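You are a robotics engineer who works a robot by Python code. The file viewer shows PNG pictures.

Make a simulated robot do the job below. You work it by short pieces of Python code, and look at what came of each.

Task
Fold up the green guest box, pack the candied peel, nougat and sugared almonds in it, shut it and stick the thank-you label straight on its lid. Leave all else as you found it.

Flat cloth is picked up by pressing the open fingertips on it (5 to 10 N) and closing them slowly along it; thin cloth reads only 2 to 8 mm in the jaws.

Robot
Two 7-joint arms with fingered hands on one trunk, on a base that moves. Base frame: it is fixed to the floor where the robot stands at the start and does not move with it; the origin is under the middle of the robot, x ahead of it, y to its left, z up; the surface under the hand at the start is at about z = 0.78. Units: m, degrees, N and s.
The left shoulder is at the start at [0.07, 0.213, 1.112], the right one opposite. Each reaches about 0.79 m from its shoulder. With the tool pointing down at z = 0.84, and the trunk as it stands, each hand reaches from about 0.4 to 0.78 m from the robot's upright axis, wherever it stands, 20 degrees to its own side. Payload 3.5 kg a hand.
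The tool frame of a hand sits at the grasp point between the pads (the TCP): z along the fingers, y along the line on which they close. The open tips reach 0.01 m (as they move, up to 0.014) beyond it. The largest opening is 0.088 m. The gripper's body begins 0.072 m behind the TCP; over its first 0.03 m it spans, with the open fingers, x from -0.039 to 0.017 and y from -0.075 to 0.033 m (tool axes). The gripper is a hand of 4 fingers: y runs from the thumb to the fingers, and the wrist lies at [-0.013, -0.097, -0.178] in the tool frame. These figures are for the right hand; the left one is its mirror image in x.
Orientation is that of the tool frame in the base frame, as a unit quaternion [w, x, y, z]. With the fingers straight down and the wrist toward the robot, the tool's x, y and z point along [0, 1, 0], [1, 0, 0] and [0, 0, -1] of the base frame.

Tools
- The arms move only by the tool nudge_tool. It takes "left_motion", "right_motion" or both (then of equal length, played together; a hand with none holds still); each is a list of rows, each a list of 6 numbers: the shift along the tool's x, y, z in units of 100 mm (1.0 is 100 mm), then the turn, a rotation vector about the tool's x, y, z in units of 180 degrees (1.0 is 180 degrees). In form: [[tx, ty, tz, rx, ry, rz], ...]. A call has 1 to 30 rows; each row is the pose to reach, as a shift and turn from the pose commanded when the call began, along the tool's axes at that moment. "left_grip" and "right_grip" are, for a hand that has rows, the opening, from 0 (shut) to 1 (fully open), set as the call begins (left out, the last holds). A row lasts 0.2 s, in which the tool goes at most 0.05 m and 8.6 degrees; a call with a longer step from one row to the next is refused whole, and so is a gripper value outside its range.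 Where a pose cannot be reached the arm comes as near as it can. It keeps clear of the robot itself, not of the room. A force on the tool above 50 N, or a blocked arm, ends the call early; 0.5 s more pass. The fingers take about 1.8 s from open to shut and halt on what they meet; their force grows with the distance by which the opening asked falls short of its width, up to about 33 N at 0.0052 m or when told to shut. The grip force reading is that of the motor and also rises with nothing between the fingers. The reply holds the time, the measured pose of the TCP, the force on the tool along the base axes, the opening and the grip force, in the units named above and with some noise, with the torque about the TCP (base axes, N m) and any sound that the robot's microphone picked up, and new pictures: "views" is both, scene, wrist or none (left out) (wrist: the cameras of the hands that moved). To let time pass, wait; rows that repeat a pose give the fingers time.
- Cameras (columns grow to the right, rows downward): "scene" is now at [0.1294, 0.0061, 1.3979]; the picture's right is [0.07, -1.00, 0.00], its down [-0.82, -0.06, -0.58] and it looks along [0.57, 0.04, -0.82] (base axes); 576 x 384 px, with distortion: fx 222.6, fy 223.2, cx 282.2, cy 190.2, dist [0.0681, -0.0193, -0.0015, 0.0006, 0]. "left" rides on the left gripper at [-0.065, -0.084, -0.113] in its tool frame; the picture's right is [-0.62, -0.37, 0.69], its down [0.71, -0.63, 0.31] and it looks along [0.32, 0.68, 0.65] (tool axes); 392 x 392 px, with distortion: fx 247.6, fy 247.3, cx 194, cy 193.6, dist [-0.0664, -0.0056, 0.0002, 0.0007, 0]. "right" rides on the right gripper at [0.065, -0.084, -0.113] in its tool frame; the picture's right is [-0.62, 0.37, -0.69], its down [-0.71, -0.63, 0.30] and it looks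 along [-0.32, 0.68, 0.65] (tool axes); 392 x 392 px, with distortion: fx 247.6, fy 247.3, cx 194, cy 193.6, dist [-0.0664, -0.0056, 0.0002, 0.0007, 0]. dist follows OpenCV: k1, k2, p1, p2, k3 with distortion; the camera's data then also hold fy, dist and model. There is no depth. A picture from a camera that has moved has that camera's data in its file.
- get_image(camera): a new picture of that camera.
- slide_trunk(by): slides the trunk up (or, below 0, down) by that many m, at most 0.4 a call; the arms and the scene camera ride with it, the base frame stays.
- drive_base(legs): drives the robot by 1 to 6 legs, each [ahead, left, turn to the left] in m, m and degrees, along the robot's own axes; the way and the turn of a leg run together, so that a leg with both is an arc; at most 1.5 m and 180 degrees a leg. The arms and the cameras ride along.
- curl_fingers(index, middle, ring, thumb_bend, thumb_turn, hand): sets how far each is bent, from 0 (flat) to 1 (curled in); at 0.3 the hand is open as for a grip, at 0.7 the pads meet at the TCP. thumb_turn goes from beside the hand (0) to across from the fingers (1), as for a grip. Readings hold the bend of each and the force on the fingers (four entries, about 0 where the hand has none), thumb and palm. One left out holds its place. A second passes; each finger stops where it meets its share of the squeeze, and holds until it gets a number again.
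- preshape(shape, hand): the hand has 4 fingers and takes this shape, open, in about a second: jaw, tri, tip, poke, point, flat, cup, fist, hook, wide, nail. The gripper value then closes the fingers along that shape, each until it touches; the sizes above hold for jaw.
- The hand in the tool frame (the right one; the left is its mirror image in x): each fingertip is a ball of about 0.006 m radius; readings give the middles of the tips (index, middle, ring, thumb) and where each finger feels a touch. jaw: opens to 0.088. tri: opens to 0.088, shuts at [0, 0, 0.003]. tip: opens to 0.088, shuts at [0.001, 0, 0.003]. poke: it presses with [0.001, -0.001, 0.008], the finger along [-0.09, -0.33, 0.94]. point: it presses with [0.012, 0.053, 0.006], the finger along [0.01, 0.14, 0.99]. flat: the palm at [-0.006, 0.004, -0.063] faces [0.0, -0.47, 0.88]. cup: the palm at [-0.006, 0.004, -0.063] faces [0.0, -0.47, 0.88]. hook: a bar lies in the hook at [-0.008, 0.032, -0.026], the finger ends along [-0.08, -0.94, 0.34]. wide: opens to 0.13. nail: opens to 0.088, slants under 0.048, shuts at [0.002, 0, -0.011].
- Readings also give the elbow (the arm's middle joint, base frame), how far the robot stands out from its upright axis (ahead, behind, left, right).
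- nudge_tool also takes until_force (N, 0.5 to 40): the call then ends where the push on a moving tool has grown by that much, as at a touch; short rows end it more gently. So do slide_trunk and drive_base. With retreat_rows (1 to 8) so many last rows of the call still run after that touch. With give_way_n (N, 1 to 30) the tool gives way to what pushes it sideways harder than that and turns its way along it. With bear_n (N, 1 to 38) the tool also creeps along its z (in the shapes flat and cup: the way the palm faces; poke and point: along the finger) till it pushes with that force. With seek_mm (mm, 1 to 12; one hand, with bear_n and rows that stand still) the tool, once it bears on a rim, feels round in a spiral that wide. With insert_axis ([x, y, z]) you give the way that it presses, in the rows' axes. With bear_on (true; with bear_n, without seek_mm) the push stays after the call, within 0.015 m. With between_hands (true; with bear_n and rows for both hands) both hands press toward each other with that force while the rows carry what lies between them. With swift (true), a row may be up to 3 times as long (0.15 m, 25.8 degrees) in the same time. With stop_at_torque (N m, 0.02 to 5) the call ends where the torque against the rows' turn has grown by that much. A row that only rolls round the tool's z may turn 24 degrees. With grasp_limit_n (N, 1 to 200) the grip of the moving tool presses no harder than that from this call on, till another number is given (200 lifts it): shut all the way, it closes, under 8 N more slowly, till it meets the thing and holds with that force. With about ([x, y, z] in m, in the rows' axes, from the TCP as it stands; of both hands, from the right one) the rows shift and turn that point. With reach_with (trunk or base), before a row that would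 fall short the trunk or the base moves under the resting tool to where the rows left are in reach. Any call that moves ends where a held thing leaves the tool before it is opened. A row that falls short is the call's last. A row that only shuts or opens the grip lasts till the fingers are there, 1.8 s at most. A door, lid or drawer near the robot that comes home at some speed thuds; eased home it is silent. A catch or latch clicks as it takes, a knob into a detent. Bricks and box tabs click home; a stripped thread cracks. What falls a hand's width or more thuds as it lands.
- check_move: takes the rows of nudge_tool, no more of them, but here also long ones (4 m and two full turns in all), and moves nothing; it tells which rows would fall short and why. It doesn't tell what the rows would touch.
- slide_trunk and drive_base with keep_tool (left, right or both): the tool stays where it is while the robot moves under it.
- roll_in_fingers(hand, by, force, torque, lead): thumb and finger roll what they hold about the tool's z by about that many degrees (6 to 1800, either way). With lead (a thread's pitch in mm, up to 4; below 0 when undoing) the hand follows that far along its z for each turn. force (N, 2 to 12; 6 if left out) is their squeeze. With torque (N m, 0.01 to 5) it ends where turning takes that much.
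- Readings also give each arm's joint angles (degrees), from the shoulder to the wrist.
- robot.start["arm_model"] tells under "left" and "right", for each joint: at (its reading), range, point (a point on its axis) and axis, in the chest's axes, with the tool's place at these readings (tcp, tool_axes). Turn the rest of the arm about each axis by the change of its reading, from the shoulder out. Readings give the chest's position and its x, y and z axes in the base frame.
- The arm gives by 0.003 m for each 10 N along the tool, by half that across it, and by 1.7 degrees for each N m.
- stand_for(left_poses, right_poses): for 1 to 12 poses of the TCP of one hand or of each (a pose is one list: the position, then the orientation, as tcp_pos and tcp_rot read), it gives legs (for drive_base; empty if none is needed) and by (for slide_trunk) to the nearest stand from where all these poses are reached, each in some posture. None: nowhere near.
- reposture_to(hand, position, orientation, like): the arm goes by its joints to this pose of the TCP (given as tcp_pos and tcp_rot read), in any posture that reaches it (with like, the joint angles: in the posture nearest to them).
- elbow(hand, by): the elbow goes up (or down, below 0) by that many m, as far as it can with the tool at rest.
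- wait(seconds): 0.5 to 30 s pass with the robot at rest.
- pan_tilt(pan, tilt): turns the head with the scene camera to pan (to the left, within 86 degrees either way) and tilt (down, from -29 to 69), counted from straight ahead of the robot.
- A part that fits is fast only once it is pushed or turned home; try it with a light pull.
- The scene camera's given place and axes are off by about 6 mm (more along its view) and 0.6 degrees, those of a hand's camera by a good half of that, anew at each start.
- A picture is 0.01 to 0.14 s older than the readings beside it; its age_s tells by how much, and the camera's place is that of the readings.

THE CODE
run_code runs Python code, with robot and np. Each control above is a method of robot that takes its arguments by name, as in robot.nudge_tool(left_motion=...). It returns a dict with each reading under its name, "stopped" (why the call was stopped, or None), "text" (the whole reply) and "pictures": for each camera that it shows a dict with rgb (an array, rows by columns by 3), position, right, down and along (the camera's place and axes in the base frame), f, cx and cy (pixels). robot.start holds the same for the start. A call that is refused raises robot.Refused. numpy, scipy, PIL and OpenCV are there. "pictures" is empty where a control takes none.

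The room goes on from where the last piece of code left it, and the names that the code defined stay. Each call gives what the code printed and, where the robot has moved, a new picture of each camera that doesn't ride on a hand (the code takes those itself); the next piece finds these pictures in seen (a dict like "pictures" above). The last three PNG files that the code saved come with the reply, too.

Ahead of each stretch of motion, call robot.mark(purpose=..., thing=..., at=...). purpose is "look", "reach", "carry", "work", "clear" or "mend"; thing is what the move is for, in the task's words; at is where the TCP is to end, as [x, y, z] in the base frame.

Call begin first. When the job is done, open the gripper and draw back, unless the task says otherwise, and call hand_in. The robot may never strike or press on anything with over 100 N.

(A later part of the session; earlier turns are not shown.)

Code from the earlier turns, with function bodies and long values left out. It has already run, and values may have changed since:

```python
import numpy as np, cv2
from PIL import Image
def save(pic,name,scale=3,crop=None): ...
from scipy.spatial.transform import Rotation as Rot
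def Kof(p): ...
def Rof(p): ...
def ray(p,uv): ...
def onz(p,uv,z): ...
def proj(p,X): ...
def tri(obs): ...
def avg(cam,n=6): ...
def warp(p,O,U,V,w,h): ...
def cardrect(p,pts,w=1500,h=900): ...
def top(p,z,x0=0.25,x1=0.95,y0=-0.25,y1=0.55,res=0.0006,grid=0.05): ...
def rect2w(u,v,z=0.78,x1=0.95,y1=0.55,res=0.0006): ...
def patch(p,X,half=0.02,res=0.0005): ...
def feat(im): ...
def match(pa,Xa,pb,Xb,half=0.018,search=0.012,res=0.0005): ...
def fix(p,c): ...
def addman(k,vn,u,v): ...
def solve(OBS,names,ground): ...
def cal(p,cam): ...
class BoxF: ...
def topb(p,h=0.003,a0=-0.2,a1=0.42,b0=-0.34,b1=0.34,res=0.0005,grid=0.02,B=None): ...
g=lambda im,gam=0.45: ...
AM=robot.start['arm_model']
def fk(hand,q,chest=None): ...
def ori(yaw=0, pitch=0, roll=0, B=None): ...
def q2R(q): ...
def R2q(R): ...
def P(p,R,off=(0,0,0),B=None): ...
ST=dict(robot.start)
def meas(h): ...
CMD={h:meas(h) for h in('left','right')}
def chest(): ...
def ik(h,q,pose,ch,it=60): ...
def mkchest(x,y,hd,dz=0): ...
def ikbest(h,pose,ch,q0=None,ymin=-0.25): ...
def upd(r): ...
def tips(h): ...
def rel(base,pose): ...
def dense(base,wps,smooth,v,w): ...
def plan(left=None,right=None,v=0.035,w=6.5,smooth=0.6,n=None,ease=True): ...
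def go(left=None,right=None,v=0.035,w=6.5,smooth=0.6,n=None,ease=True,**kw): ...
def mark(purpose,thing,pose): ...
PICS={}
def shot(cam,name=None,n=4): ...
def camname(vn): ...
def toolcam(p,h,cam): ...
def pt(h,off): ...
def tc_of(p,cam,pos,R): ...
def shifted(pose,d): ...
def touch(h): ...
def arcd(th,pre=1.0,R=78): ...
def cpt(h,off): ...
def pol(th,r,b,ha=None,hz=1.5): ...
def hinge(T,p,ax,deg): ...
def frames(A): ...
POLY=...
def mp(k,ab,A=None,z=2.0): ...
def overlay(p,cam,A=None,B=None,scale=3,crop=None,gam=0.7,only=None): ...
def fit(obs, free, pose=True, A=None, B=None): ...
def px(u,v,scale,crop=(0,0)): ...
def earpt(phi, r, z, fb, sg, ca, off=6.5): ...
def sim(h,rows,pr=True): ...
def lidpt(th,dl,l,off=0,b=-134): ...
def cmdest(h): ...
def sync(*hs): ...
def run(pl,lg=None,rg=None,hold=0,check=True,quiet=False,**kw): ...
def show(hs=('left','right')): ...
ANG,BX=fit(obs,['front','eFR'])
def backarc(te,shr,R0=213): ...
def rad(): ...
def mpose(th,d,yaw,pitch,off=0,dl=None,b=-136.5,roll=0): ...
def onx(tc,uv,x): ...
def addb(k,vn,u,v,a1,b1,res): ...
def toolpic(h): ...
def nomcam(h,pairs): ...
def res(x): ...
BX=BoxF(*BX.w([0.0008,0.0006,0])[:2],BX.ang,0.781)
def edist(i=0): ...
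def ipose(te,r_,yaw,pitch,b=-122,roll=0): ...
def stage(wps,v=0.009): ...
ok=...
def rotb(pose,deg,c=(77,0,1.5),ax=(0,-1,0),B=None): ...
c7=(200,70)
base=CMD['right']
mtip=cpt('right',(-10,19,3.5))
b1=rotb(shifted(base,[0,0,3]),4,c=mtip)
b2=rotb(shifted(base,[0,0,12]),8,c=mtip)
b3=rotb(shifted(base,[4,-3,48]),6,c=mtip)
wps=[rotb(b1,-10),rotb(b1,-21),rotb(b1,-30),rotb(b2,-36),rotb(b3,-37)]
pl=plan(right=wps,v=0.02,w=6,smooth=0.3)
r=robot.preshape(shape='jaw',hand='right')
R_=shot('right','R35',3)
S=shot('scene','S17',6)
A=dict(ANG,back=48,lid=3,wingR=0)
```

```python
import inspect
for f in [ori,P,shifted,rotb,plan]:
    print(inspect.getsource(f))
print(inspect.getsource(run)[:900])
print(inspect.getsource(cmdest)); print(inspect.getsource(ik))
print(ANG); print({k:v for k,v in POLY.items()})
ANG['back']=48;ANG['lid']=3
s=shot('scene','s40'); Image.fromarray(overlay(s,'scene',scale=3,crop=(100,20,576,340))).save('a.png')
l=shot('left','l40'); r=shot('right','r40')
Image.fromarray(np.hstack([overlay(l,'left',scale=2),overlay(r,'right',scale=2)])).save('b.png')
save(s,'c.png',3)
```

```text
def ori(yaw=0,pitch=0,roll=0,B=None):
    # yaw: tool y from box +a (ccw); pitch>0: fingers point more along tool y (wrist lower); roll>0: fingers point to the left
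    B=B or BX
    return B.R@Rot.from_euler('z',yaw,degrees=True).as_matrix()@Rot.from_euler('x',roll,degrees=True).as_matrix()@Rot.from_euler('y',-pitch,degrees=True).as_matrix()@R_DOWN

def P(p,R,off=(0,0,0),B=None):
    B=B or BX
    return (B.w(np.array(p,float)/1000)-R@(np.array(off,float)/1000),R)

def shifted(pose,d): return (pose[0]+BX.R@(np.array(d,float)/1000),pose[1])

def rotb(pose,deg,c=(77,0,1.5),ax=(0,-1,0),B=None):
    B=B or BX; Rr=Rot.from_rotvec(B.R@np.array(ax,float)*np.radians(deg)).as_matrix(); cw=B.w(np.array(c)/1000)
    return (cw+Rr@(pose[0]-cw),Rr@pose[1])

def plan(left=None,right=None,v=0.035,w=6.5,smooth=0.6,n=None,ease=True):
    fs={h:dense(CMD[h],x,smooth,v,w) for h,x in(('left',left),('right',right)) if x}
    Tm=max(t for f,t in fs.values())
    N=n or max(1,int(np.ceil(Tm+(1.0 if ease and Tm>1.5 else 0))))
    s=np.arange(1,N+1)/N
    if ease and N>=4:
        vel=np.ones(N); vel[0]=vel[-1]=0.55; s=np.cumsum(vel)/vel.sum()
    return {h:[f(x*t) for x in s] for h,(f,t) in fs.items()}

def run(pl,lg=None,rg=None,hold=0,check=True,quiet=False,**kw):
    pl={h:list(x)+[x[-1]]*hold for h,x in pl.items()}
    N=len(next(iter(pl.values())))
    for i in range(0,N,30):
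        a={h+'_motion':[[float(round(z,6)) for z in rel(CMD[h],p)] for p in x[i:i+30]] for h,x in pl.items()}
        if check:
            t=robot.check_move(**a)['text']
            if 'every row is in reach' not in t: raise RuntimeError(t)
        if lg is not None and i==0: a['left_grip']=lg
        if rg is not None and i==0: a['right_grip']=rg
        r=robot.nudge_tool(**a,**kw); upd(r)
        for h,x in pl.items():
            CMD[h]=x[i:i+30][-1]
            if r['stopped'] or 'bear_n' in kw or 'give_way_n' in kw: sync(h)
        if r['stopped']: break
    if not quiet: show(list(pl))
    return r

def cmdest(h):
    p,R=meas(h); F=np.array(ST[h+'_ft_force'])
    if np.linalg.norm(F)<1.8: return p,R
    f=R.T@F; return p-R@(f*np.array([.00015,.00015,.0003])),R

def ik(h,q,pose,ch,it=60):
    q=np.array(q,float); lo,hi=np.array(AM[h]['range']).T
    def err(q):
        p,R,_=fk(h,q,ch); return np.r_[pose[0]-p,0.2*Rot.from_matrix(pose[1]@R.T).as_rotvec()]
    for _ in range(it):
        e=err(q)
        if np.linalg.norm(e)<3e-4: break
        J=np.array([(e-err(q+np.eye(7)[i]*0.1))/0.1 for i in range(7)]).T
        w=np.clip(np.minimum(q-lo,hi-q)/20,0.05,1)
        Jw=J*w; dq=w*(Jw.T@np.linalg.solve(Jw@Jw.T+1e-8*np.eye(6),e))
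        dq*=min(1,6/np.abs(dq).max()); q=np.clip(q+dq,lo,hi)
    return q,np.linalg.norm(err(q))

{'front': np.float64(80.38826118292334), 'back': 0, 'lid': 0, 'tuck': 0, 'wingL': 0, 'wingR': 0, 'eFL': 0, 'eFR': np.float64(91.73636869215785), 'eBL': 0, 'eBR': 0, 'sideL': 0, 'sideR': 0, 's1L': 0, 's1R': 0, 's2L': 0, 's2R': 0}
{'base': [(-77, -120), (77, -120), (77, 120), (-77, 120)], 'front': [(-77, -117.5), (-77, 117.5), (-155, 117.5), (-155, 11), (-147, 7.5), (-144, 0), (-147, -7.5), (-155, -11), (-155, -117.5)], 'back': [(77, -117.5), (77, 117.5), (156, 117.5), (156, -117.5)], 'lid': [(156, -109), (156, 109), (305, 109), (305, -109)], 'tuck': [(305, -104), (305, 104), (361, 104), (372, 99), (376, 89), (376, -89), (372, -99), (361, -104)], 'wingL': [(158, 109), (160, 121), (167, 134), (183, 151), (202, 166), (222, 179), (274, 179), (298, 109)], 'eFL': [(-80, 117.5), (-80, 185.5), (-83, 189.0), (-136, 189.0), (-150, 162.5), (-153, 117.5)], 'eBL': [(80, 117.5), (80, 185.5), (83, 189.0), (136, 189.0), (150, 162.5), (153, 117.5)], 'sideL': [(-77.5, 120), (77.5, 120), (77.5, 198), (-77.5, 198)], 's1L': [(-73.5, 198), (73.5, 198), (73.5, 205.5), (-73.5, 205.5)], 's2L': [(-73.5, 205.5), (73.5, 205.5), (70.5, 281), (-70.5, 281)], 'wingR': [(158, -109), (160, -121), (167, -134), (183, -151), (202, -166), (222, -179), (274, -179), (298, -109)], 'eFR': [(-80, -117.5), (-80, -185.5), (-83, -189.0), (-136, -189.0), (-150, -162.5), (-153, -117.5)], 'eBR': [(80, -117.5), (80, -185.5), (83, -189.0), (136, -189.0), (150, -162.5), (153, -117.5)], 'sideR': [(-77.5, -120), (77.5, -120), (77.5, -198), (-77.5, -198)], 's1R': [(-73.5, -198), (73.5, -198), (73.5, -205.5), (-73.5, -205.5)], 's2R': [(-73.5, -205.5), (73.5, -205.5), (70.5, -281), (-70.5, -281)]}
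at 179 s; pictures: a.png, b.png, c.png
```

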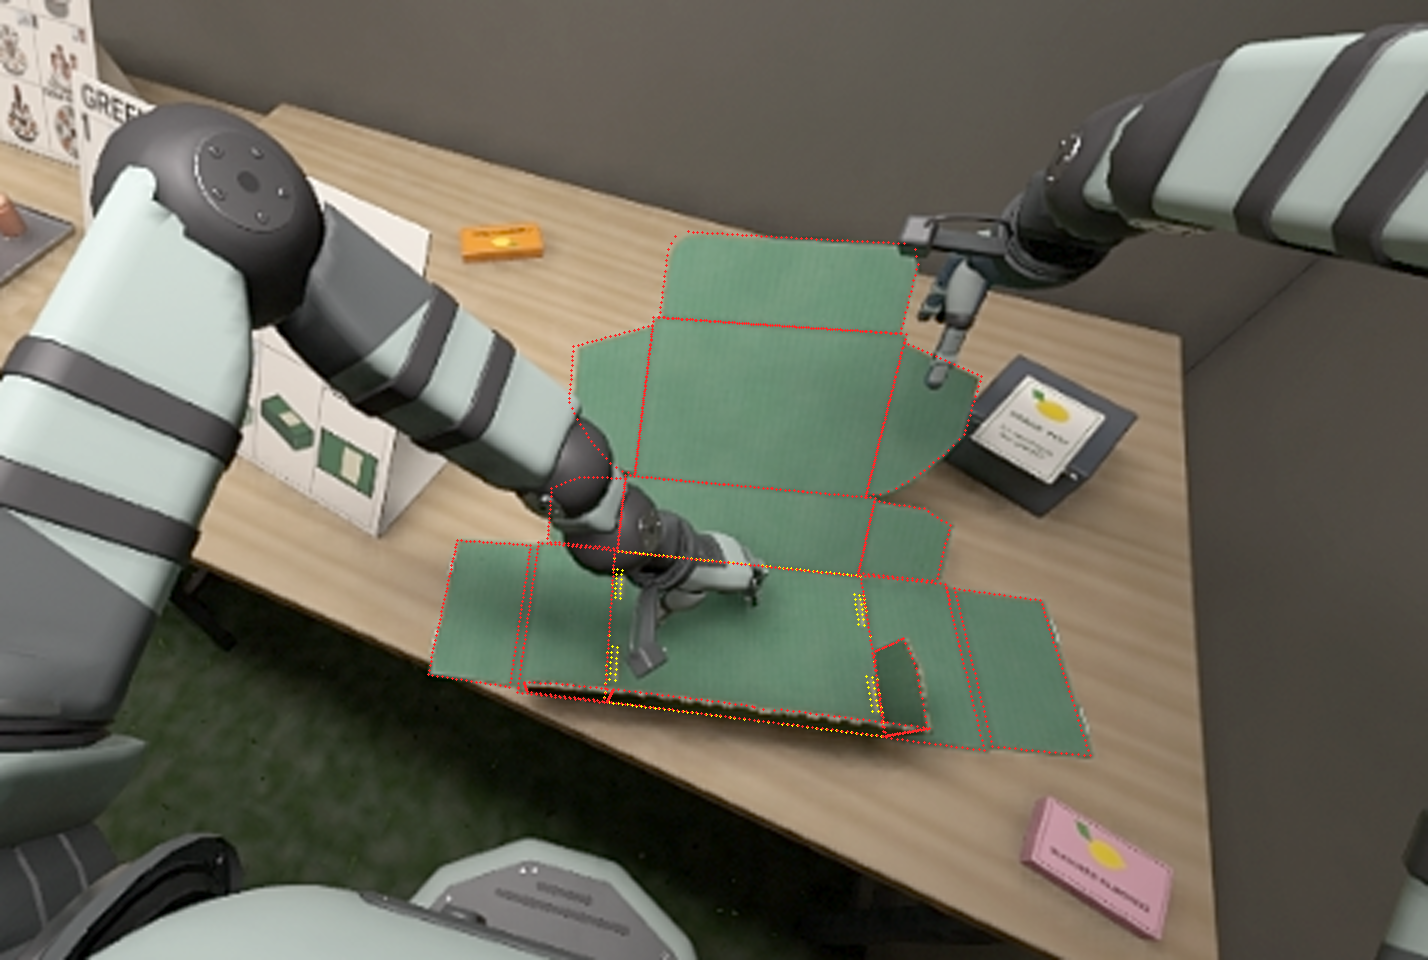

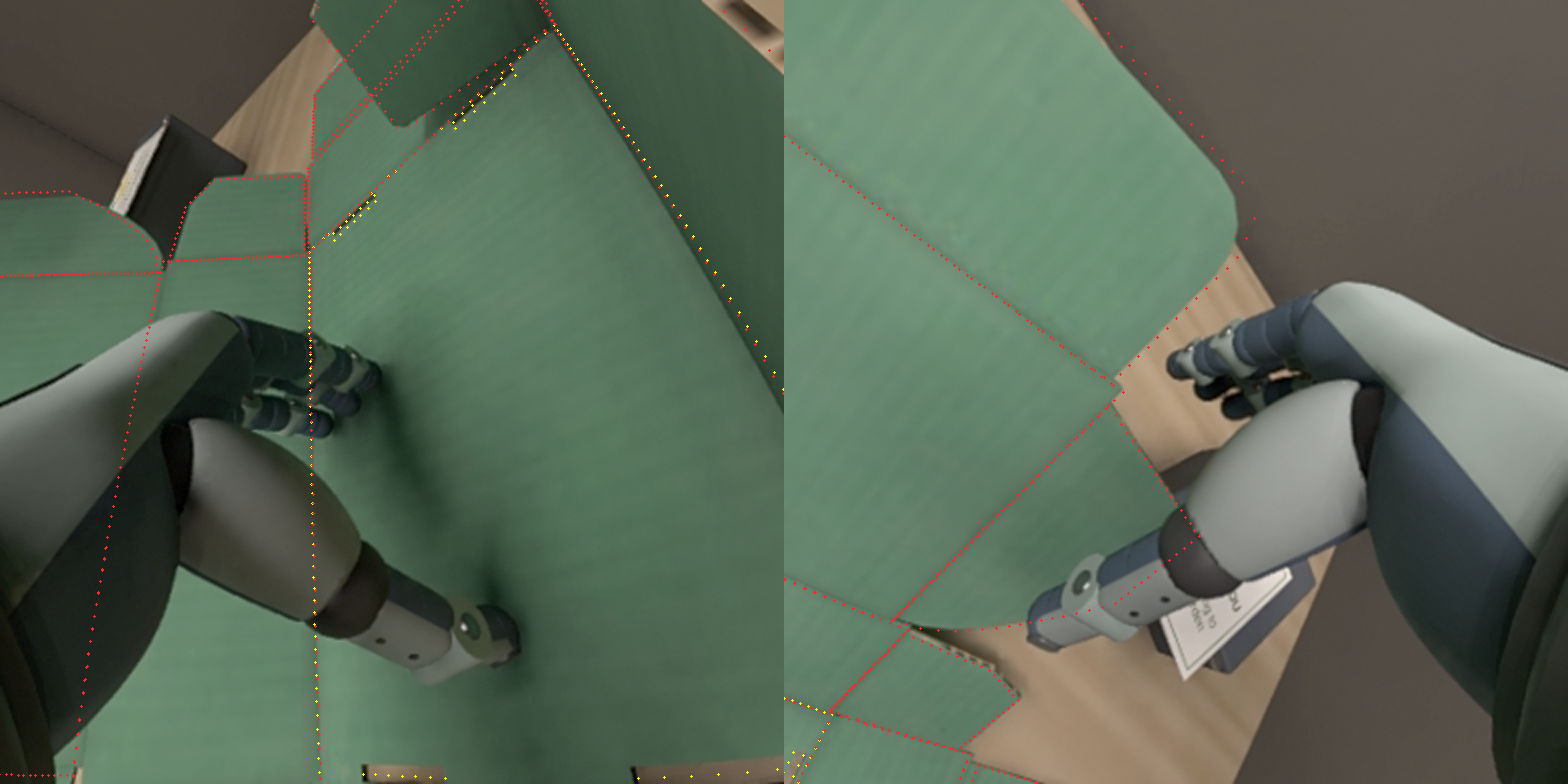

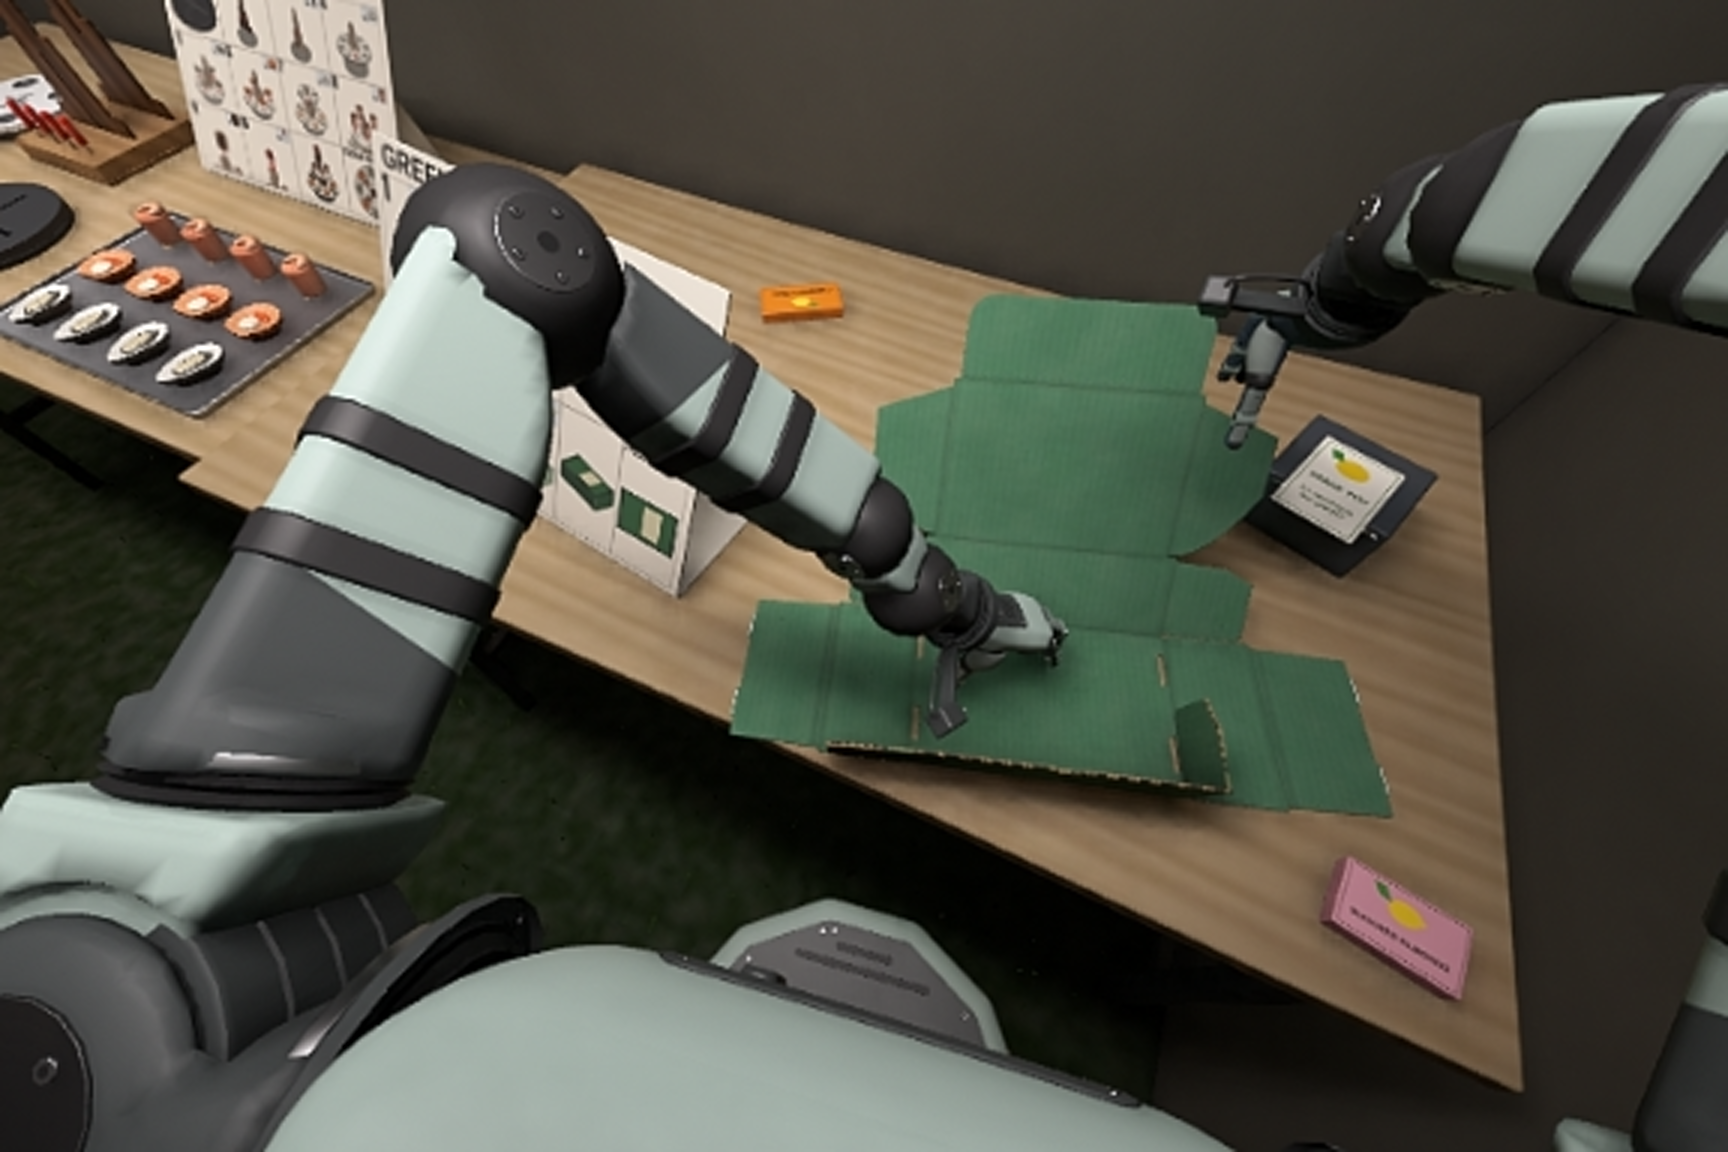

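```python
def handcaps(h,tp=None):
    # capsules (p,q,r,name) in tool frame, mm ; tp: tips (4x3, mm) in that hand's tool frame
    sx=1 if h=='right' else -1
    tp=np.array(ST[h+'_fingertips'])*1000 if tp is None else np.array(tp,float)
    C=[]
    for i,(x,nm) in enumerate(((8,'idx'),(-9,'mid'),(-27,'ring'))):
        m=np.array([sx*x,19,-60.]); t=tp[i]; d=t-m; L=np.linalg.norm(d); u=d/L
        nrm=np.array([0,u[2],-u[1]]); nrm/=np.linalg.norm(nrm)
        bow=np.sqrt(max(0,(86**2-L**2)))*0.33
        p1=m+d*0.42+nrm*bow*0.95; p2=m+d*0.76+nrm*bow*0.7
        C+=[(m,p1,9.5,nm+'1'),(p1,p2,8,nm+'2'),(p2,t,6.3,nm+'3')]
    for x in (5,-10,-25): C.append((np.array([sx*x,19,-64.]),np.array([sx*(x*0.7-4),-45,-115.]),14,'palm'))
    c0=np.array([sx*2,-24,-88.]); t=tp[3]; c1=c0+(t-c0)*0.45+np.array([0,-5,0]); c2=c0+(t-c0)*0.75+np.array([0,-3,0])
    C+=[(c0,c1,16,'thenar'),(c1,c2,9.5,'th2'),(c2,t,6.5,'th3')]
    C+=[(np.array([sx*-13,-62,-132.]),np.array([sx*-13,-66,-137.]),34,'ring_'),(np.array([sx*-13,-90,-169.]),np.array([sx*-13,-97,-178.]),45,'wrist')]
    C+=[(np.array([sx*68,-91,-120.]),np.array([sx*68,-91.5,-120.]),19,'cam'),(np.array([sx*10,-70,-138.]),np.array([sx*66,-97,-130.]),10,'brk')]
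    return C
def capsW(h,pose,tp=None,armpts=None):
    p,R=pose; C=[(p+R@a/1000,p+R@b/1000,r/1000,n) for a,b,r,n in handcaps(h,tp)]
    if armpts is not None:
        C+=[(armpts[5],armpts[3],0.048,'fore'),(armpts[3],armpts[3]+1e-4,0.062,'elbow'),(armpts[3],armpts[1],0.058,'upper')]
    return C
def drawcaps(im,c,C,scale,crop=(0,0),col=(0,255,255)):
    for a,b,r,n in C:
        for s in np.linspace(0,1,max(2,int(np.linalg.norm(b-a)/r*1.2)+1)):
            X=a+(b-a)*s; uv=proj(c,X[None])[0]
            if uv[0]<-400: continue
            d=(X-c['position'])@c['along']; rr=np.linalg.norm(proj(c,(X+r*np.array(c['right']))[None])[0]-uv)
            if rr<400: cv2.circle(im,(int((uv[0]-crop[0]+.5)*scale),int((uv[1]-crop[1]+.5)*scale)),int(rr*scale),col,1)
    return im
s=PICS['s40']; c=cal(s,'scene'); crop=(180,50,500,290)
im=cv2.resize(g(s['rgb'],0.7)[crop[1]:crop[3],crop[0]:crop[2]],None,fx=5,fy=5,interpolation=cv2.INTER_CUBIC)
for h in('left','right'):
    drawcaps(im,c,capsW(h,meas(h),None,fk(h,ST[h+'_joint angles'],chest())[2]),5,crop)
Image.fromarray(im).save('a.png')
ims=[]
for h,k in(('left','l40'),('right','r40')):
    im=cv2.resize(g(PICS[k]['rgb'],0.7),None,fx=2,fy=2); drawcaps(im,cal(PICS[k],h),[x for x in capsW(h,meas(h)) if x[3] not in('cam','brk','wrist','ring_')],2); ims.append(im)
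Image.fromarray(np.hstack(ims)).save('b.png')
print(fk('left',ST['left_joint angles'],chest())[2].round(3)); print(ST['text'])
```

```text
[[0.03  0.292 1.111]
 [0.018 0.359 1.111]
 [0.098 0.382 1.139]
 [0.298 0.419 1.186]
 [0.348 0.268 1.029]
 [0.355 0.231 0.967]
 [0.377 0.205 0.924]]
time_s: 173.3
left_tcp_pos: [0.4144, 0.146, 0.79]
left_tcp_rot: [0.012, 0.941, 0.339, 0.01]
left_ft_force: [-2.4, 1.4, 15.6]
left_still pressing with: 16
left_ft_torque: [0.12, 0.06, -0.15]
left_grip_width: 0.0776
left_gripper_force: 0.1
left_shape: jaw
left_bend: [0.3, 0.3, 0.3, 0.38, 0.97]
left_finger forces: [0.1, 6.8, 0.1, 0.0, 8.4, 0.0]
left_fingertips: [[-0.005, 0.05, 0.0017], [0.0099, 0.0505, 0.0037], [0.0231, 0.0514, 0.0006], [-0.0001, -0.049, -0.0002]]
left_touch: [-, [0.0071, 0.0516, 0.0092], -, [-0.003, -0.0546, 0.0054]]
left_joint angles: [108.6, 5.8, 44.5, 109.1, 12.3, 18.4, -56.9]
left_elbow: [0.2961, 0.4192, 1.1847]
right_tcp_pos: [0.6378, 0.0502, 0.969]
right_tcp_rot: [-0.043, 0.671, 0.738, -0.055]
right_ft_force: [-0.8, -0.6, -1.0]
right_ft_torque: [0.0, -0.02, -0.02]
right_grip_width: 0.0813
right_gripper_force: 0.0
right_shape: jaw
right_bend: [0.32, 0.33, 0.35, 0.34, 0.98]
right_finger forces: [0.0, 0.1, 0.0, 0.1, 0.1, 0.1]
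right_fingertips: [[0.0034, 0.0471, 0.0032], [-0.0101, 0.0458, 0.004], [-0.024, 0.0453, 0.0007], [-0.0002, -0.0493, 0.0022]]
right_joint angles: [136.3, 2.7, 7.3, 81.8, 11.7, -25.2, -1.5]
right_elbow: [0.3162, -0.0304, 1.3046]
trunk travel left (down, up): [-0.674, 0.166]
robot x, y, heading: [-0.0133, 0.1373, 10.1]
stands out: [0.69, 0.265, 0.292, 0.275]
chest position: [-0.0104, 0.1377, 1.1109]
chest axes: [[0.9841, 0.1778, -0.0019], [-0.1778, 0.9841, -0.0001], [0.0019, 0.0004, 1.0]]
head pan, tilt: [14.0, 58.1]
at 179 s; pictures: a.png, b.png
```

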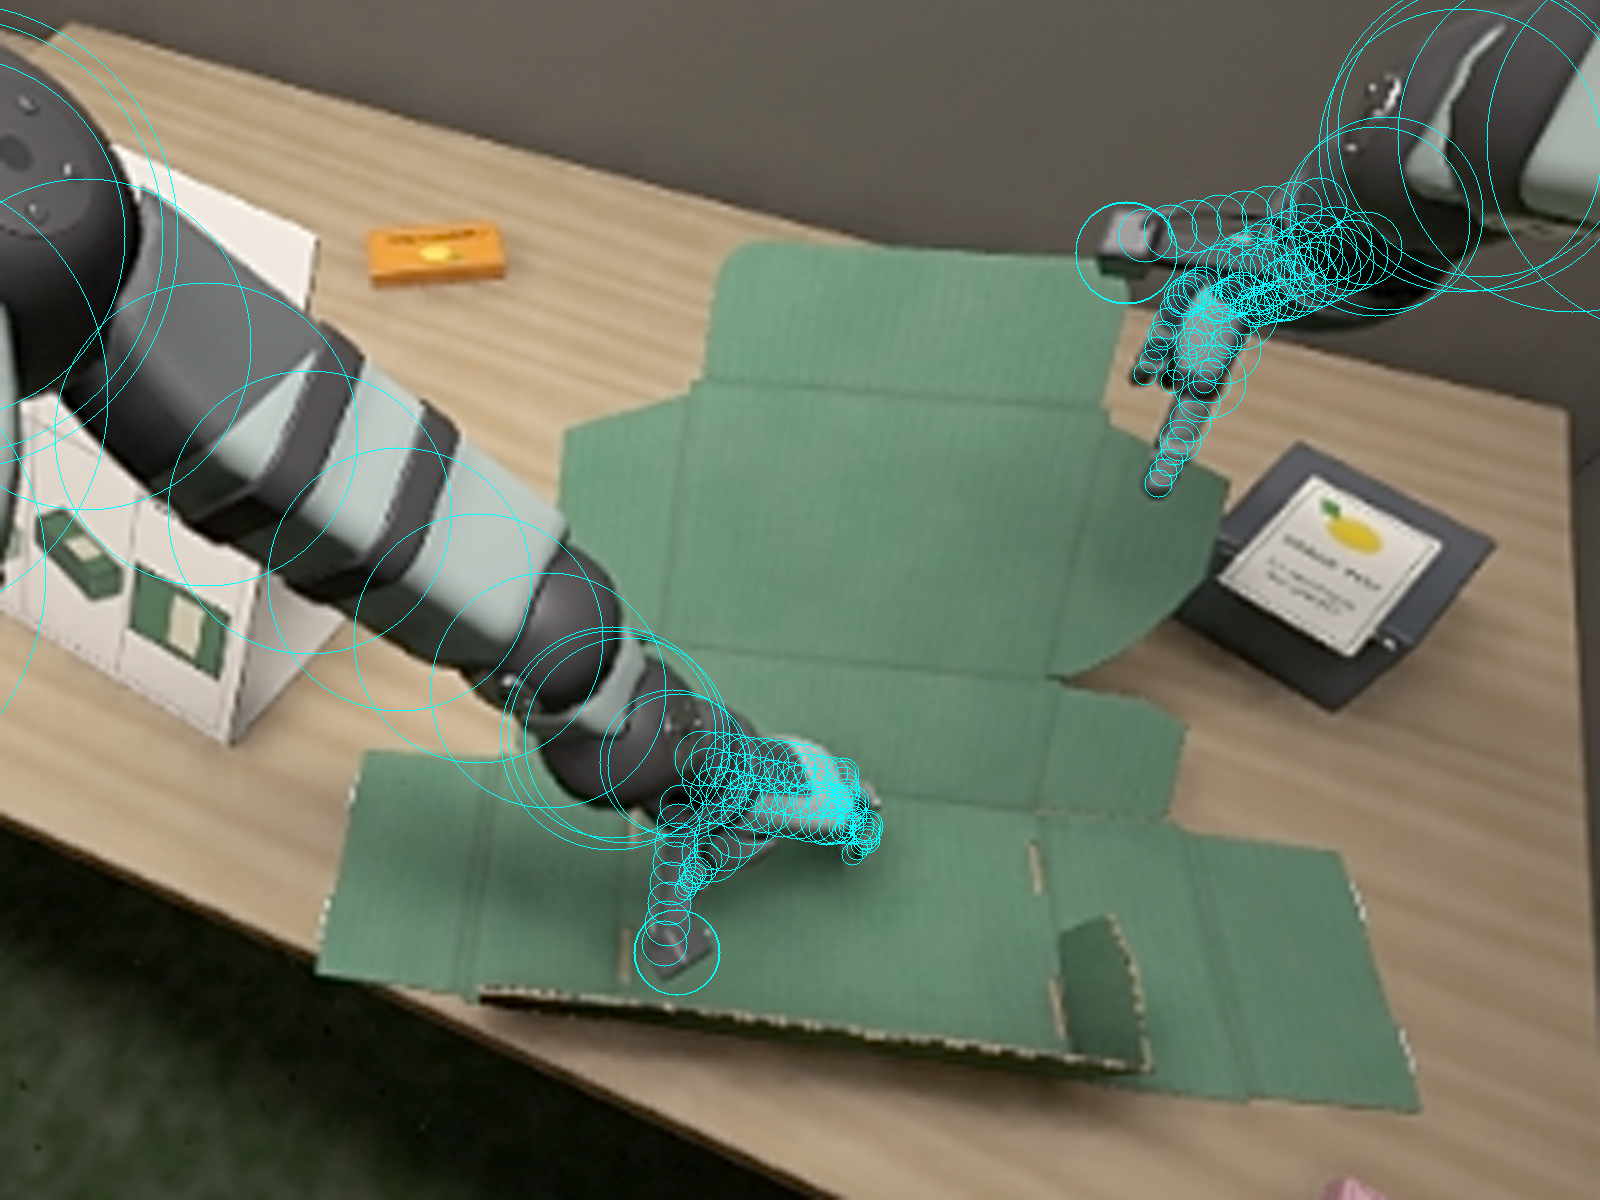

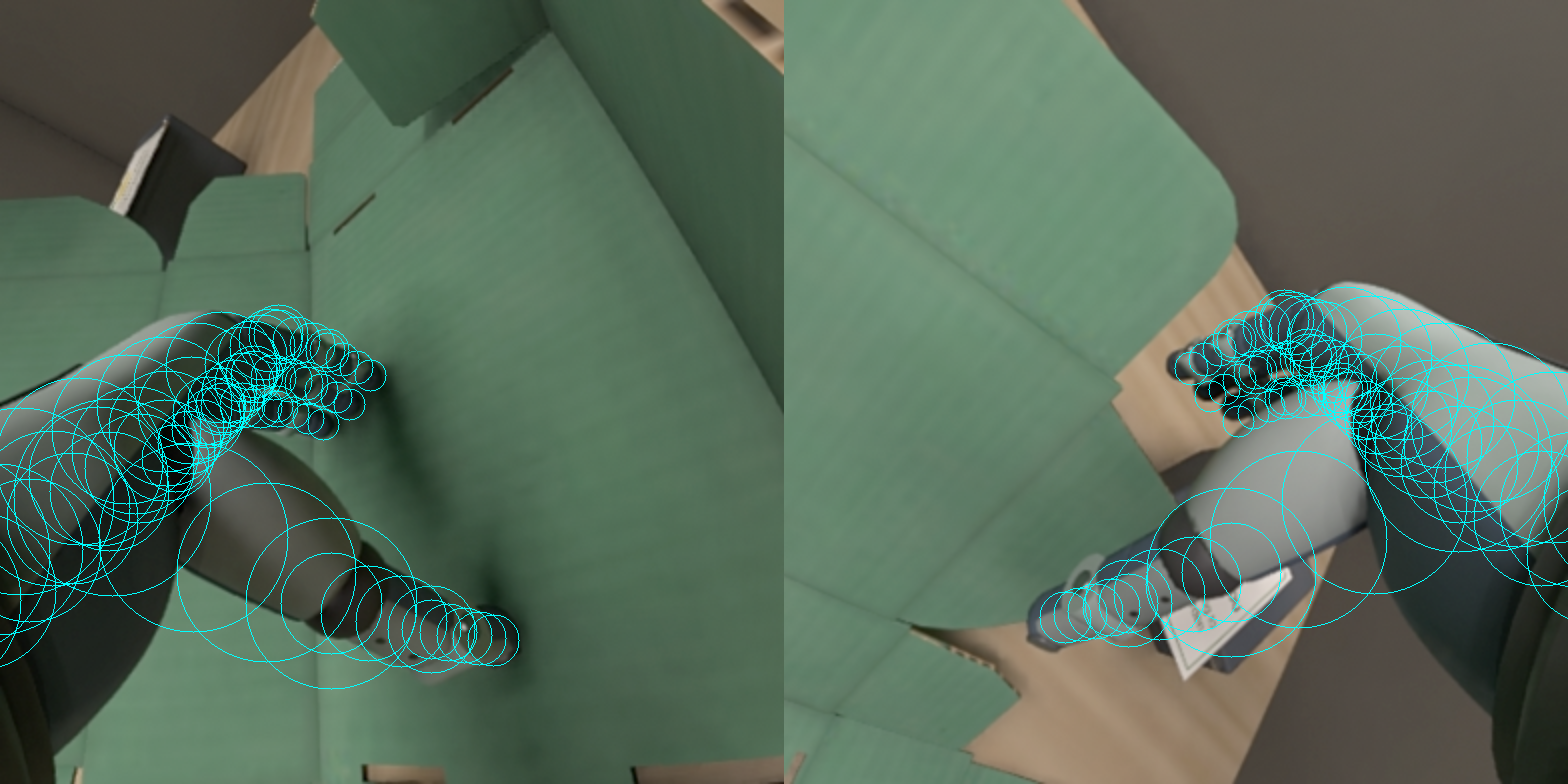

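```python
c=cal(PICS['r40'],'right'); p,R=meas('right')
def onx(uv,x):
    o,d=c['position'],ray(c,uv)
    d=d[1] if isinstance(d,tuple) else d
    o=R.T@(np.array(o)-p); d=R.T@np.array(d).ravel(); t=(x/1000-o[0])/d[0]; return ((o+t*d)*1000).round(0)
for nm,uv,x in(('meta base',(1345,420),2),('meta mid',(1275,480),2),('mcp',(1200,550),1),('ip',(1095,610),0),('tip',(1050,625),0),('meta top edge',(1240,425),2),('meta low edge',(1310,550),2),('I mcp',(1300,318),9),('I pip',(1235,345),7),('I dip',(1195,365),5),('knuckle',(1345,283),10),('back',(1500,345),5),('palm edge',(1400,480),12)):
    print(nm,onx(((uv[0]-784)/2,uv[1]/2),x))
```

```text
meta base [  2.  -7. -66.]
meta mid [  2. -20. -52.]
mcp [  1. -35. -37.]
ip [  0. -47.  -9.]
tip [  0. -52.   6.]
meta top edge [  2.   3. -35.]
meta low edge [  2. -38. -64.]
I mcp [  9.  34. -51.]
I pip [  7.  40. -23.]
I dip [ 5. 44. -2.]
knuckle [ 10.  40. -64.]
back [  5.  -3. -97.]
palm edge [ 12. -36. -84.]
at 179 s; pictures: none, as the robot has not moved
```

```python
def handcaps(h,tp=None):
    sx=1 if h=='right' else -1
    tp=np.array(ST[h+'_fingertips'])*1000 if tp is None else np.array(tp,float)*np.array([sx,1,1])
    C=[]
    for i,(x,nm) in enumerate(((9,'idx'),(-9,'mid'),(-27,'ring'))):
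        m=np.array([sx*x,29,-54.]); t=tp[i]; d=t-m; L=np.linalg.norm(d); u=d/L
        nrm=np.array([0,u[2],-u[1]]); nrm/=np.linalg.norm(nrm)
        bow=np.sqrt(max(0,(64**2-L**2)))*0.33
        p1=m+d*0.45+nrm*bow*0.9; p2=m+d*0.78+nrm*bow*0.6
        C+=[(m,p1,9.5,nm+'1'),(p1,p2,7.5,nm+'2'),(p2,t,6.2,nm+'3')]
    for x in (6,-10,-25): C.append((np.array([sx*x,25,-62.]),np.array([sx*(x*0.7-4),-45,-112.]),14,'palm'))
    c0=np.array([sx*2,-9,-66.]); t=tp[3]; d=t-c0; u=d/np.linalg.norm(d); nrm=np.array([0,-u[2],u[1]])
    c1=c0+d*0.47+nrm*6; c2=c0+d*0.82+nrm*4
    C+=[(c0,c0+(c1-c0)*0.6,16,'thenar'),(c0+(c1-c0)*0.6,c1,12,'th1'),(c1,c2,9,'th2'),(c2,t,6.3,'th3')]
    C+=[(np.array([sx*-13,-62,-132.]),np.array([sx*-13,-66,-137.]),34,'ring_'),(np.array([sx*-13,-90,-169.]),np.array([sx*-13,-97,-178.]),45,'wrist')]
    C+=[(np.array([sx*68,-91,-120.]),np.array([sx*68,-91.5,-120.]),19,'cam'),(np.array([sx*10,-70,-138.]),np.array([sx*66,-97,-130.]),10,'brk')]
    return C
def jawtips(gp):
    o=np.array([[5,49,2],[-9,50,3],[-23,50,0],[0,-50,1.]]); s=np.array([[5,6,3],[-9,6,3],[-23,6,0],[0,-7,3.]])
    t=s+(o-s)*gp; t[:,2]+=4*gp*(1-gp)*2.5; return t
def polydist(Q,poly):
    # Q n x 3 in the panel's flat frame; distance to the plate z in [0,2]
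    poly=np.array(poly,float); A_=poly; B_=np.roll(poly,-1,0); q=Q[:,None,:2]
    ab=B_-A_; t=np.clip(((q-A_)*ab).sum(2)/(ab*ab).sum(1),0,1); d=np.linalg.norm(q-(A_+t[...,None]*ab),axis=2).min(1)
    y=Q[:,1:2]; x=Q[:,0:1]
    cr=((A_[:,1]>y)!=(B_[:,1]>y))&(x<A_[:,0]+(y-A_[:,1])*ab[:,0]/np.where(ab[:,1]==0,1e-9,ab[:,1]))
    d[cr.sum(1)%2==1]=0
    return np.hypot(d,np.maximum(0,np.abs(Q[:,2]-1)-1))
def cappts(C):
    X=[];r=[];n=[]
    for a,b,rr,nm in C:
        k=max(2,int(np.linalg.norm(b-a)/rr*2.5)+1); X.append(np.linspace(a,b,k)); r+=[rr]*k; n+=[nm]*k
    return np.vstack(X),np.array(r),n
def triW(X,T):
    # distance from points to a flat convex polygon T (world)
    T=np.array(T,float); e1=T[1]-T[0]; e1/=np.linalg.norm(e1); n=np.cross(e1,T[-1]-T[0]); n/=np.linalg.norm(n); M=np.array([e1,np.cross(n,e1),n])
    Q=(X-T[0])@M.T*1000; Q[:,2]+=1
    return polydist(Q,((T-T[0])@M.T*1000)[:,:2])
OBS={'card':[(0.359,0.472,0.781),(0.50,0.438,1.05),(0.60,0.86,1.05),(0.459,0.894,0.781)],
     'cardb':[(0.542,0.437,0.781),(0.50,0.438,1.05),(0.60,0.86,1.05),(0.642,0.859,0.781)],
     'label':[(0.6635,-0.0323,0.855),(0.6344,-0.1038,0.855),(0.7454,-0.1461,0.855),(0.7687,-0.0742,0.855)],
     'standtop':[(0.703,-0.027,0.855),(0.661,-0.137,0.855),(0.759,-0.1745,0.855),(0.801,-0.066,0.855)],
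     'standF':[(0.703,-0.027,0.855),(0.661,-0.137,0.855),(0.661,-0.137,0.781),(0.703,-0.027,0.781)],
     'standL':[(0.703,-0.027,0.855),(0.801,-0.066,0.855),(0.801,-0.066,0.781),(0.703,-0.027,0.781)],
     'table':[(0.265,-0.267,0.780),(1.0,-0.267,0.780),(1.0,1.0,0.780),(0.265,1.0,0.780)],
     'wall':[(-1,-0.32,0),(2,-0.32,0),(2,-0.32,2),(-1,-0.32,2)]}
def clear(C,A=None,B=None,lim=12,skip=(),other=None):
    B=B or BX; X,r,n=cappts(C); Xb=B.b(X)*1000; T=frames(A or ANG); out={}
    for k,poly in POLY.items():
        Ti=np.linalg.inv(T[k]); d=polydist(Xb@Ti[:3,:3].T+Ti[:3,3],poly)-r*1000
        for i in np.where(d<lim)[0]: out[(k,n[i])]=min(out.get((k,n[i]),99),d[i])
    for k,poly in OBS.items():
        d=triW(X,poly)-r*1000
        for i in np.where(d<(lim if k=='table' else lim+15))[0]: out[(k,n[i])]=min(out.get((k,n[i]),99),d[i])
    if other is not None:
        X2,r2,n2=cappts(other); D=(np.linalg.norm(X[:,None]-X2[None],axis=2)-r[:,None]-r2[None])*1000; i,j=np.unravel_index(D.argmin(),D.shape)
        if D[i,j]<lim+15: out[('other '+n2[j],n[i])]=D[i,j]
    return {k:round(float(v),1) for k,v in sorted(out.items(),key=lambda x:x[1]) if k[0] not in skip and k not in skip}
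def fmt(d,n=5): return ' '.join('%s/%s:%.0f'%(k[0],k[1],v) for k,v in list(d.items())[:n])
def AA(**k): a=dict(ANG); a.update(k); return a
def simq(h,rows,q,ch):
    out=[]
    for pose in rows:
        q,e=ik(h,q,pose,ch); out.append((q,e,fk(h,q,ch)[2]))
    lo,hi=np.array(AM[h]['range']).T
    print(h,'maxerr %.4f'%max(o[1] for o in out),'margin',round(min(np.minimum(o[0]-lo,hi-o[0]).min() for o in out)),'elbow y',round(min(o[2][3,1] for o in out),3),round(max(o[2][3,1] for o in out),3),'end q',q.round())
    return out
print(np.array(AM['right']['range']).round())
sync()
GP=0.75; tp=jawtips(GP); IDX=tp[0]
def rp(th,dl,l,yaw,pitch,b=-129,off=7): return P(lidpt(th,dl,l,off,b),ori(yaw,pitch),IDX)
path=[(48,3,135,0,-12,16),(48,3,118,4,-14,13),(56,12,112,8,-12,10),(68,18,106,14,-8,8),(82,20,98,22,-3,7),(96,20,90,28,0,7),(112,20,88,30,0,7),(129,20,88,30,0,7)]
for th,dl,l,yaw,pitch,off in path:
    po=rp(th,dl,l,yaw,pitch,off=off); print(th,(BX.b(po[0])*1000).round(),fmt(clear(capsW('right',po,tp),AA(back=th,lid=dl)),7))
```

```text
[[ -66.  170.]
 [ -23.  147.]
 [-147.  147.]
 [   2.  144.]
 [ -84.   84.]
 [-115.  115.]
 [-172.  172.]]
48 [ 191. -134.  167.] wingR/idx3:8 wingR/idx2:9 wingR/mid3:10 wingR/ring3:12
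48 [ 179. -137.  157.] wingR/idx2:-2 wingR/mid2:1 wingR/idx3:2 wingR/idx1:2 wingR/mid3:3 wingR/ring3:6 wingR/ring2:6
56 [ 137. -139.  179.] wingR/idx2:-1 wingR/idx1:-0 wingR/mid2:2 wingR/idx3:2 wingR/mid3:5 wingR/mid1:6 wingR/ring3:6
68 [  87. -143.  189.] wingR/idx3:0 wingR/idx1:1 wingR/idx2:2 wingR/mid3:4 wingR/mid2:6 wingR/mid1:6 lid/idx1:8
82 [  41. -148.  183.] wingR/idx3:-1 wingR/idx2:4 wingR/idx1:4 wingR/mid3:5 wingR/mid2:9 wingR/mid1:11 wingR/ring3:11
96 [   4. -151.  168.] wingR/idx3:-1 wingR/mid3:6 wingR/idx2:6 wingR/idx1:11
112 [ -37. -152.  149.] wingR/idx3:-1 wingR/mid3:4 wingR/idx2:9 wingR/ring3:12
129 [ -75. -152.  118.] wingR/idx3:-1 wingR/mid3:3 wingR/ring3:9 wingR/idx2:11
at 179 s; pictures: none, as the robot has not moved
```

```python
def simdrive(h,q,pose,x0,x1,n=10):
    for s in np.linspace(0,1,n+1)[1:]:
        x=np.array(x0)*(1-s)+np.array(x1)*s; ch=mkchest(*x); q,e=ik(h,q,pose,ch)
    return q,e,ch
LH=P([0,243,34],ori(-35,2.5)); LP=P([0,243,9],ori(-35,2.5))
pl=plan(left=[shifted(CMD['left'],[0,10,28]),LH])
x0=[-0.0104,0.1377,10.2]
o=sim('left',pl['left']); 
for x1 in ([-0.085,0.12,14],[-0.07,0.137,10.2],[-0.09,0.125,10.2],[-0.085,0.14,16],[-0.10,0.12,18]):
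    print(x1)
    ql,e,ch=simdrive('left',o[-1][0],LH,x0,x1); oo=simq('left',[LP],ql,ch); print('  ',fmt(clear(capsW('left',LP,jawtips(1),oo[-1][2]),AA(back=129,lid=20),lim=30,skip=('table','s2L','s1L','sideL'))))
    qr,e,ch=simdrive('right',ST['right_joint angles'],CMD['right'],x0,x1); print('   after drive',qr.round(),round(e,4))
    rows=plan(right=[rp(*p[:5],off=p[5]) for p in path],v=0.025)['right']; oo=simq('right',rows,qr,ch)
    print('  ',fmt(clear(capsW('right',rows[-1],tp,oo[-1][2]),AA(back=129,lid=20),lim=30,skip=('wingR',))),oo[-1][2][3].round(2))
```

```text
left sim: maxerr 0.0002 minmargin 4 elbow y range 0.425 0.569 end q [120.  39.  28. 140.  15.  43. -49.]
[-0.085, 0.12, 14]
left maxerr 0.0000 margin 24 elbow y 0.535 0.535 end q [113.  30.  32. 120.  11.  29. -52.]
   eBL/idx1:16 eBL/idx2:18 eBL/idx3:22 eBL/mid1:28 eBL/mid2:28
   after drive [122.   4.   4.  55.  11. -38.  -3.] 0.0003
right maxerr 0.0003 margin 14 elbow y -0.191 -0.03 end q [156.  29. -23. 129. -20.  -2. -66.]
   lid/idx3:14 lid/idx2:18 lid/mid3:27 lid/idx1:29 eFR/idx3:29 [ 0.19 -0.19  1.33]
[-0.07, 0.137, 10.2]
left maxerr 0.0000 margin 18 elbow y 0.549 0.549 end q [114.  34.  30. 126.  12.  36. -50.]
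   eBL/idx1:16 eBL/idx2:18 eBL/idx3:22 eBL/mid1:28 eBL/mid2:28
   after drive [123.   2.   5.  57.  10. -37.  -4.] 0.0002
right maxerr 0.0003 margin 15 elbow y -0.185 -0.026 end q [155.  28. -21. 129. -20.  -4. -68.]
   lid/idx3:14 lid/idx2:18 lid/mid3:27 lid/idx1:29 eFR/idx3:29 [ 0.19 -0.19  1.33]
[-0.09, 0.125, 10.2]
left maxerr 0.0000 margin 22 elbow y 0.54 0.54 end q [114.  34.  30. 122.  11.  31. -52.]
   eBL/idx1:16 eBL/idx2:18 eBL/idx3:22 eBL/mid1:28 eBL/mid2:28
   after drive [117.  -0.   5.  44.  10. -43.  -3.] 0.0
right maxerr 0.0003 margin 18 elbow y -0.182 -0.027 end q [151.  26. -18. 125. -21.  -4. -64.]
   lid/idx3:14 lid/idx2:18 lid/mid3:27 lid/idx1:29 eFR/idx3:29 [ 0.18 -0.18  1.33]
[-0.085, 0.14, 16]
left maxerr 0.0000 margin 26 elbow y 0.538 0.538 end q [112.  24.  35. 118.  13.  30. -48.]
   eBL/idx1:16 eBL/idx2:18 eBL/idx3:22 eBL/mid1:28 eBL/mid2:28
   after drive [125.   8.   2.  60.  10. -35.  -5.] 0.0003
right maxerr 0.0003 margin 10 elbow y -0.181 -0.021 end q [160.  32. -30. 129. -21.  -5. -70.]
   lid/idx3:14 lid/idx2:18 lid/mid3:27 lid/idx1:29 eFR/idx3:29 [ 0.19 -0.18  1.33]
[-0.1, 0.12, 18]
left maxerr 0.0000 margin 31 elbow y 0.524 0.524 end q [111.  24.  36. 113.  12.  25. -51.]
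   eBL/idx1:16 eBL/idx2:18 eBL/idx3:22 eBL/mid1:28 eBL/mid2:28
   after drive [122.   8.   1.  55.  11. -38.  -4.] 0.0
right maxerr 0.0003 margin 11 elbow y -0.187 -0.026 end q [159.  32. -29. 128. -20.  -4. -67.]
   lid/idx3:14 lid/idx2:18 lid/mid3:27 lid/idx1:29 eFR/idx3:29 [ 0.19 -0.19  1.33]
at 179 s; pictures: none, as the robot has not moved
```

```python
LP=P([0,244,10.5],ori(-35,2.5))
mark('reach','green guest box, left inner flap (hold it down)',LP)
go(left=[shifted(CMD['left'],[0,8,26])],quiet=True)
r=robot.drive_base(legs=[[-0.078,0,0]],keep_tool='both'); upd(r); sync(); show(); print(ST['robot x, y, heading'])
s=shot('scene','s41'); Image.fromarray(overlay(s,'scene',scale=5,crop=(190,60,480,290))).save('a.png')
```

```text
t 182.5 stopped: None
  left tcp [19.9 46.6 27. ] err [0. 0. 0.] F [ 0.7 -0.1  0.1] mF None w 0.085 ff [0.0, 0.0, 0.0, 0.0, 0.1, 0.1] q [110.   6.  43.  95.  10.   3. -60.] elb [0.23 0.41 1.19]
     tips [[34.1, -1.6, 26.4], [48.2, 3.5, 24.6], [60.7, 7.7, 27.8], [1.3, 92.8, 25.3]] touch None
  right tcp [ 204.8 -122.9  185.8] err [0. 0. 0.] F [-0.  -0.7  0.5] mF None w 0.0817 ff [0.0, 0.0, 0.0, 0.0, 0.0, 0.0] q [119.  -0.   5.  49.  11. -41.  -3.] elb [ 0.29 -0.02  1.23]
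     tips [[249.4, -127.4, 176.4], [250.4, -143.5, 175.6], [249.3, -156.4, 178.9], [156.0, -112.3, 192.0]] touch None
[-0.0825, 0.1248, 10.2]
at 183 s; pictures: scene, a.png
```

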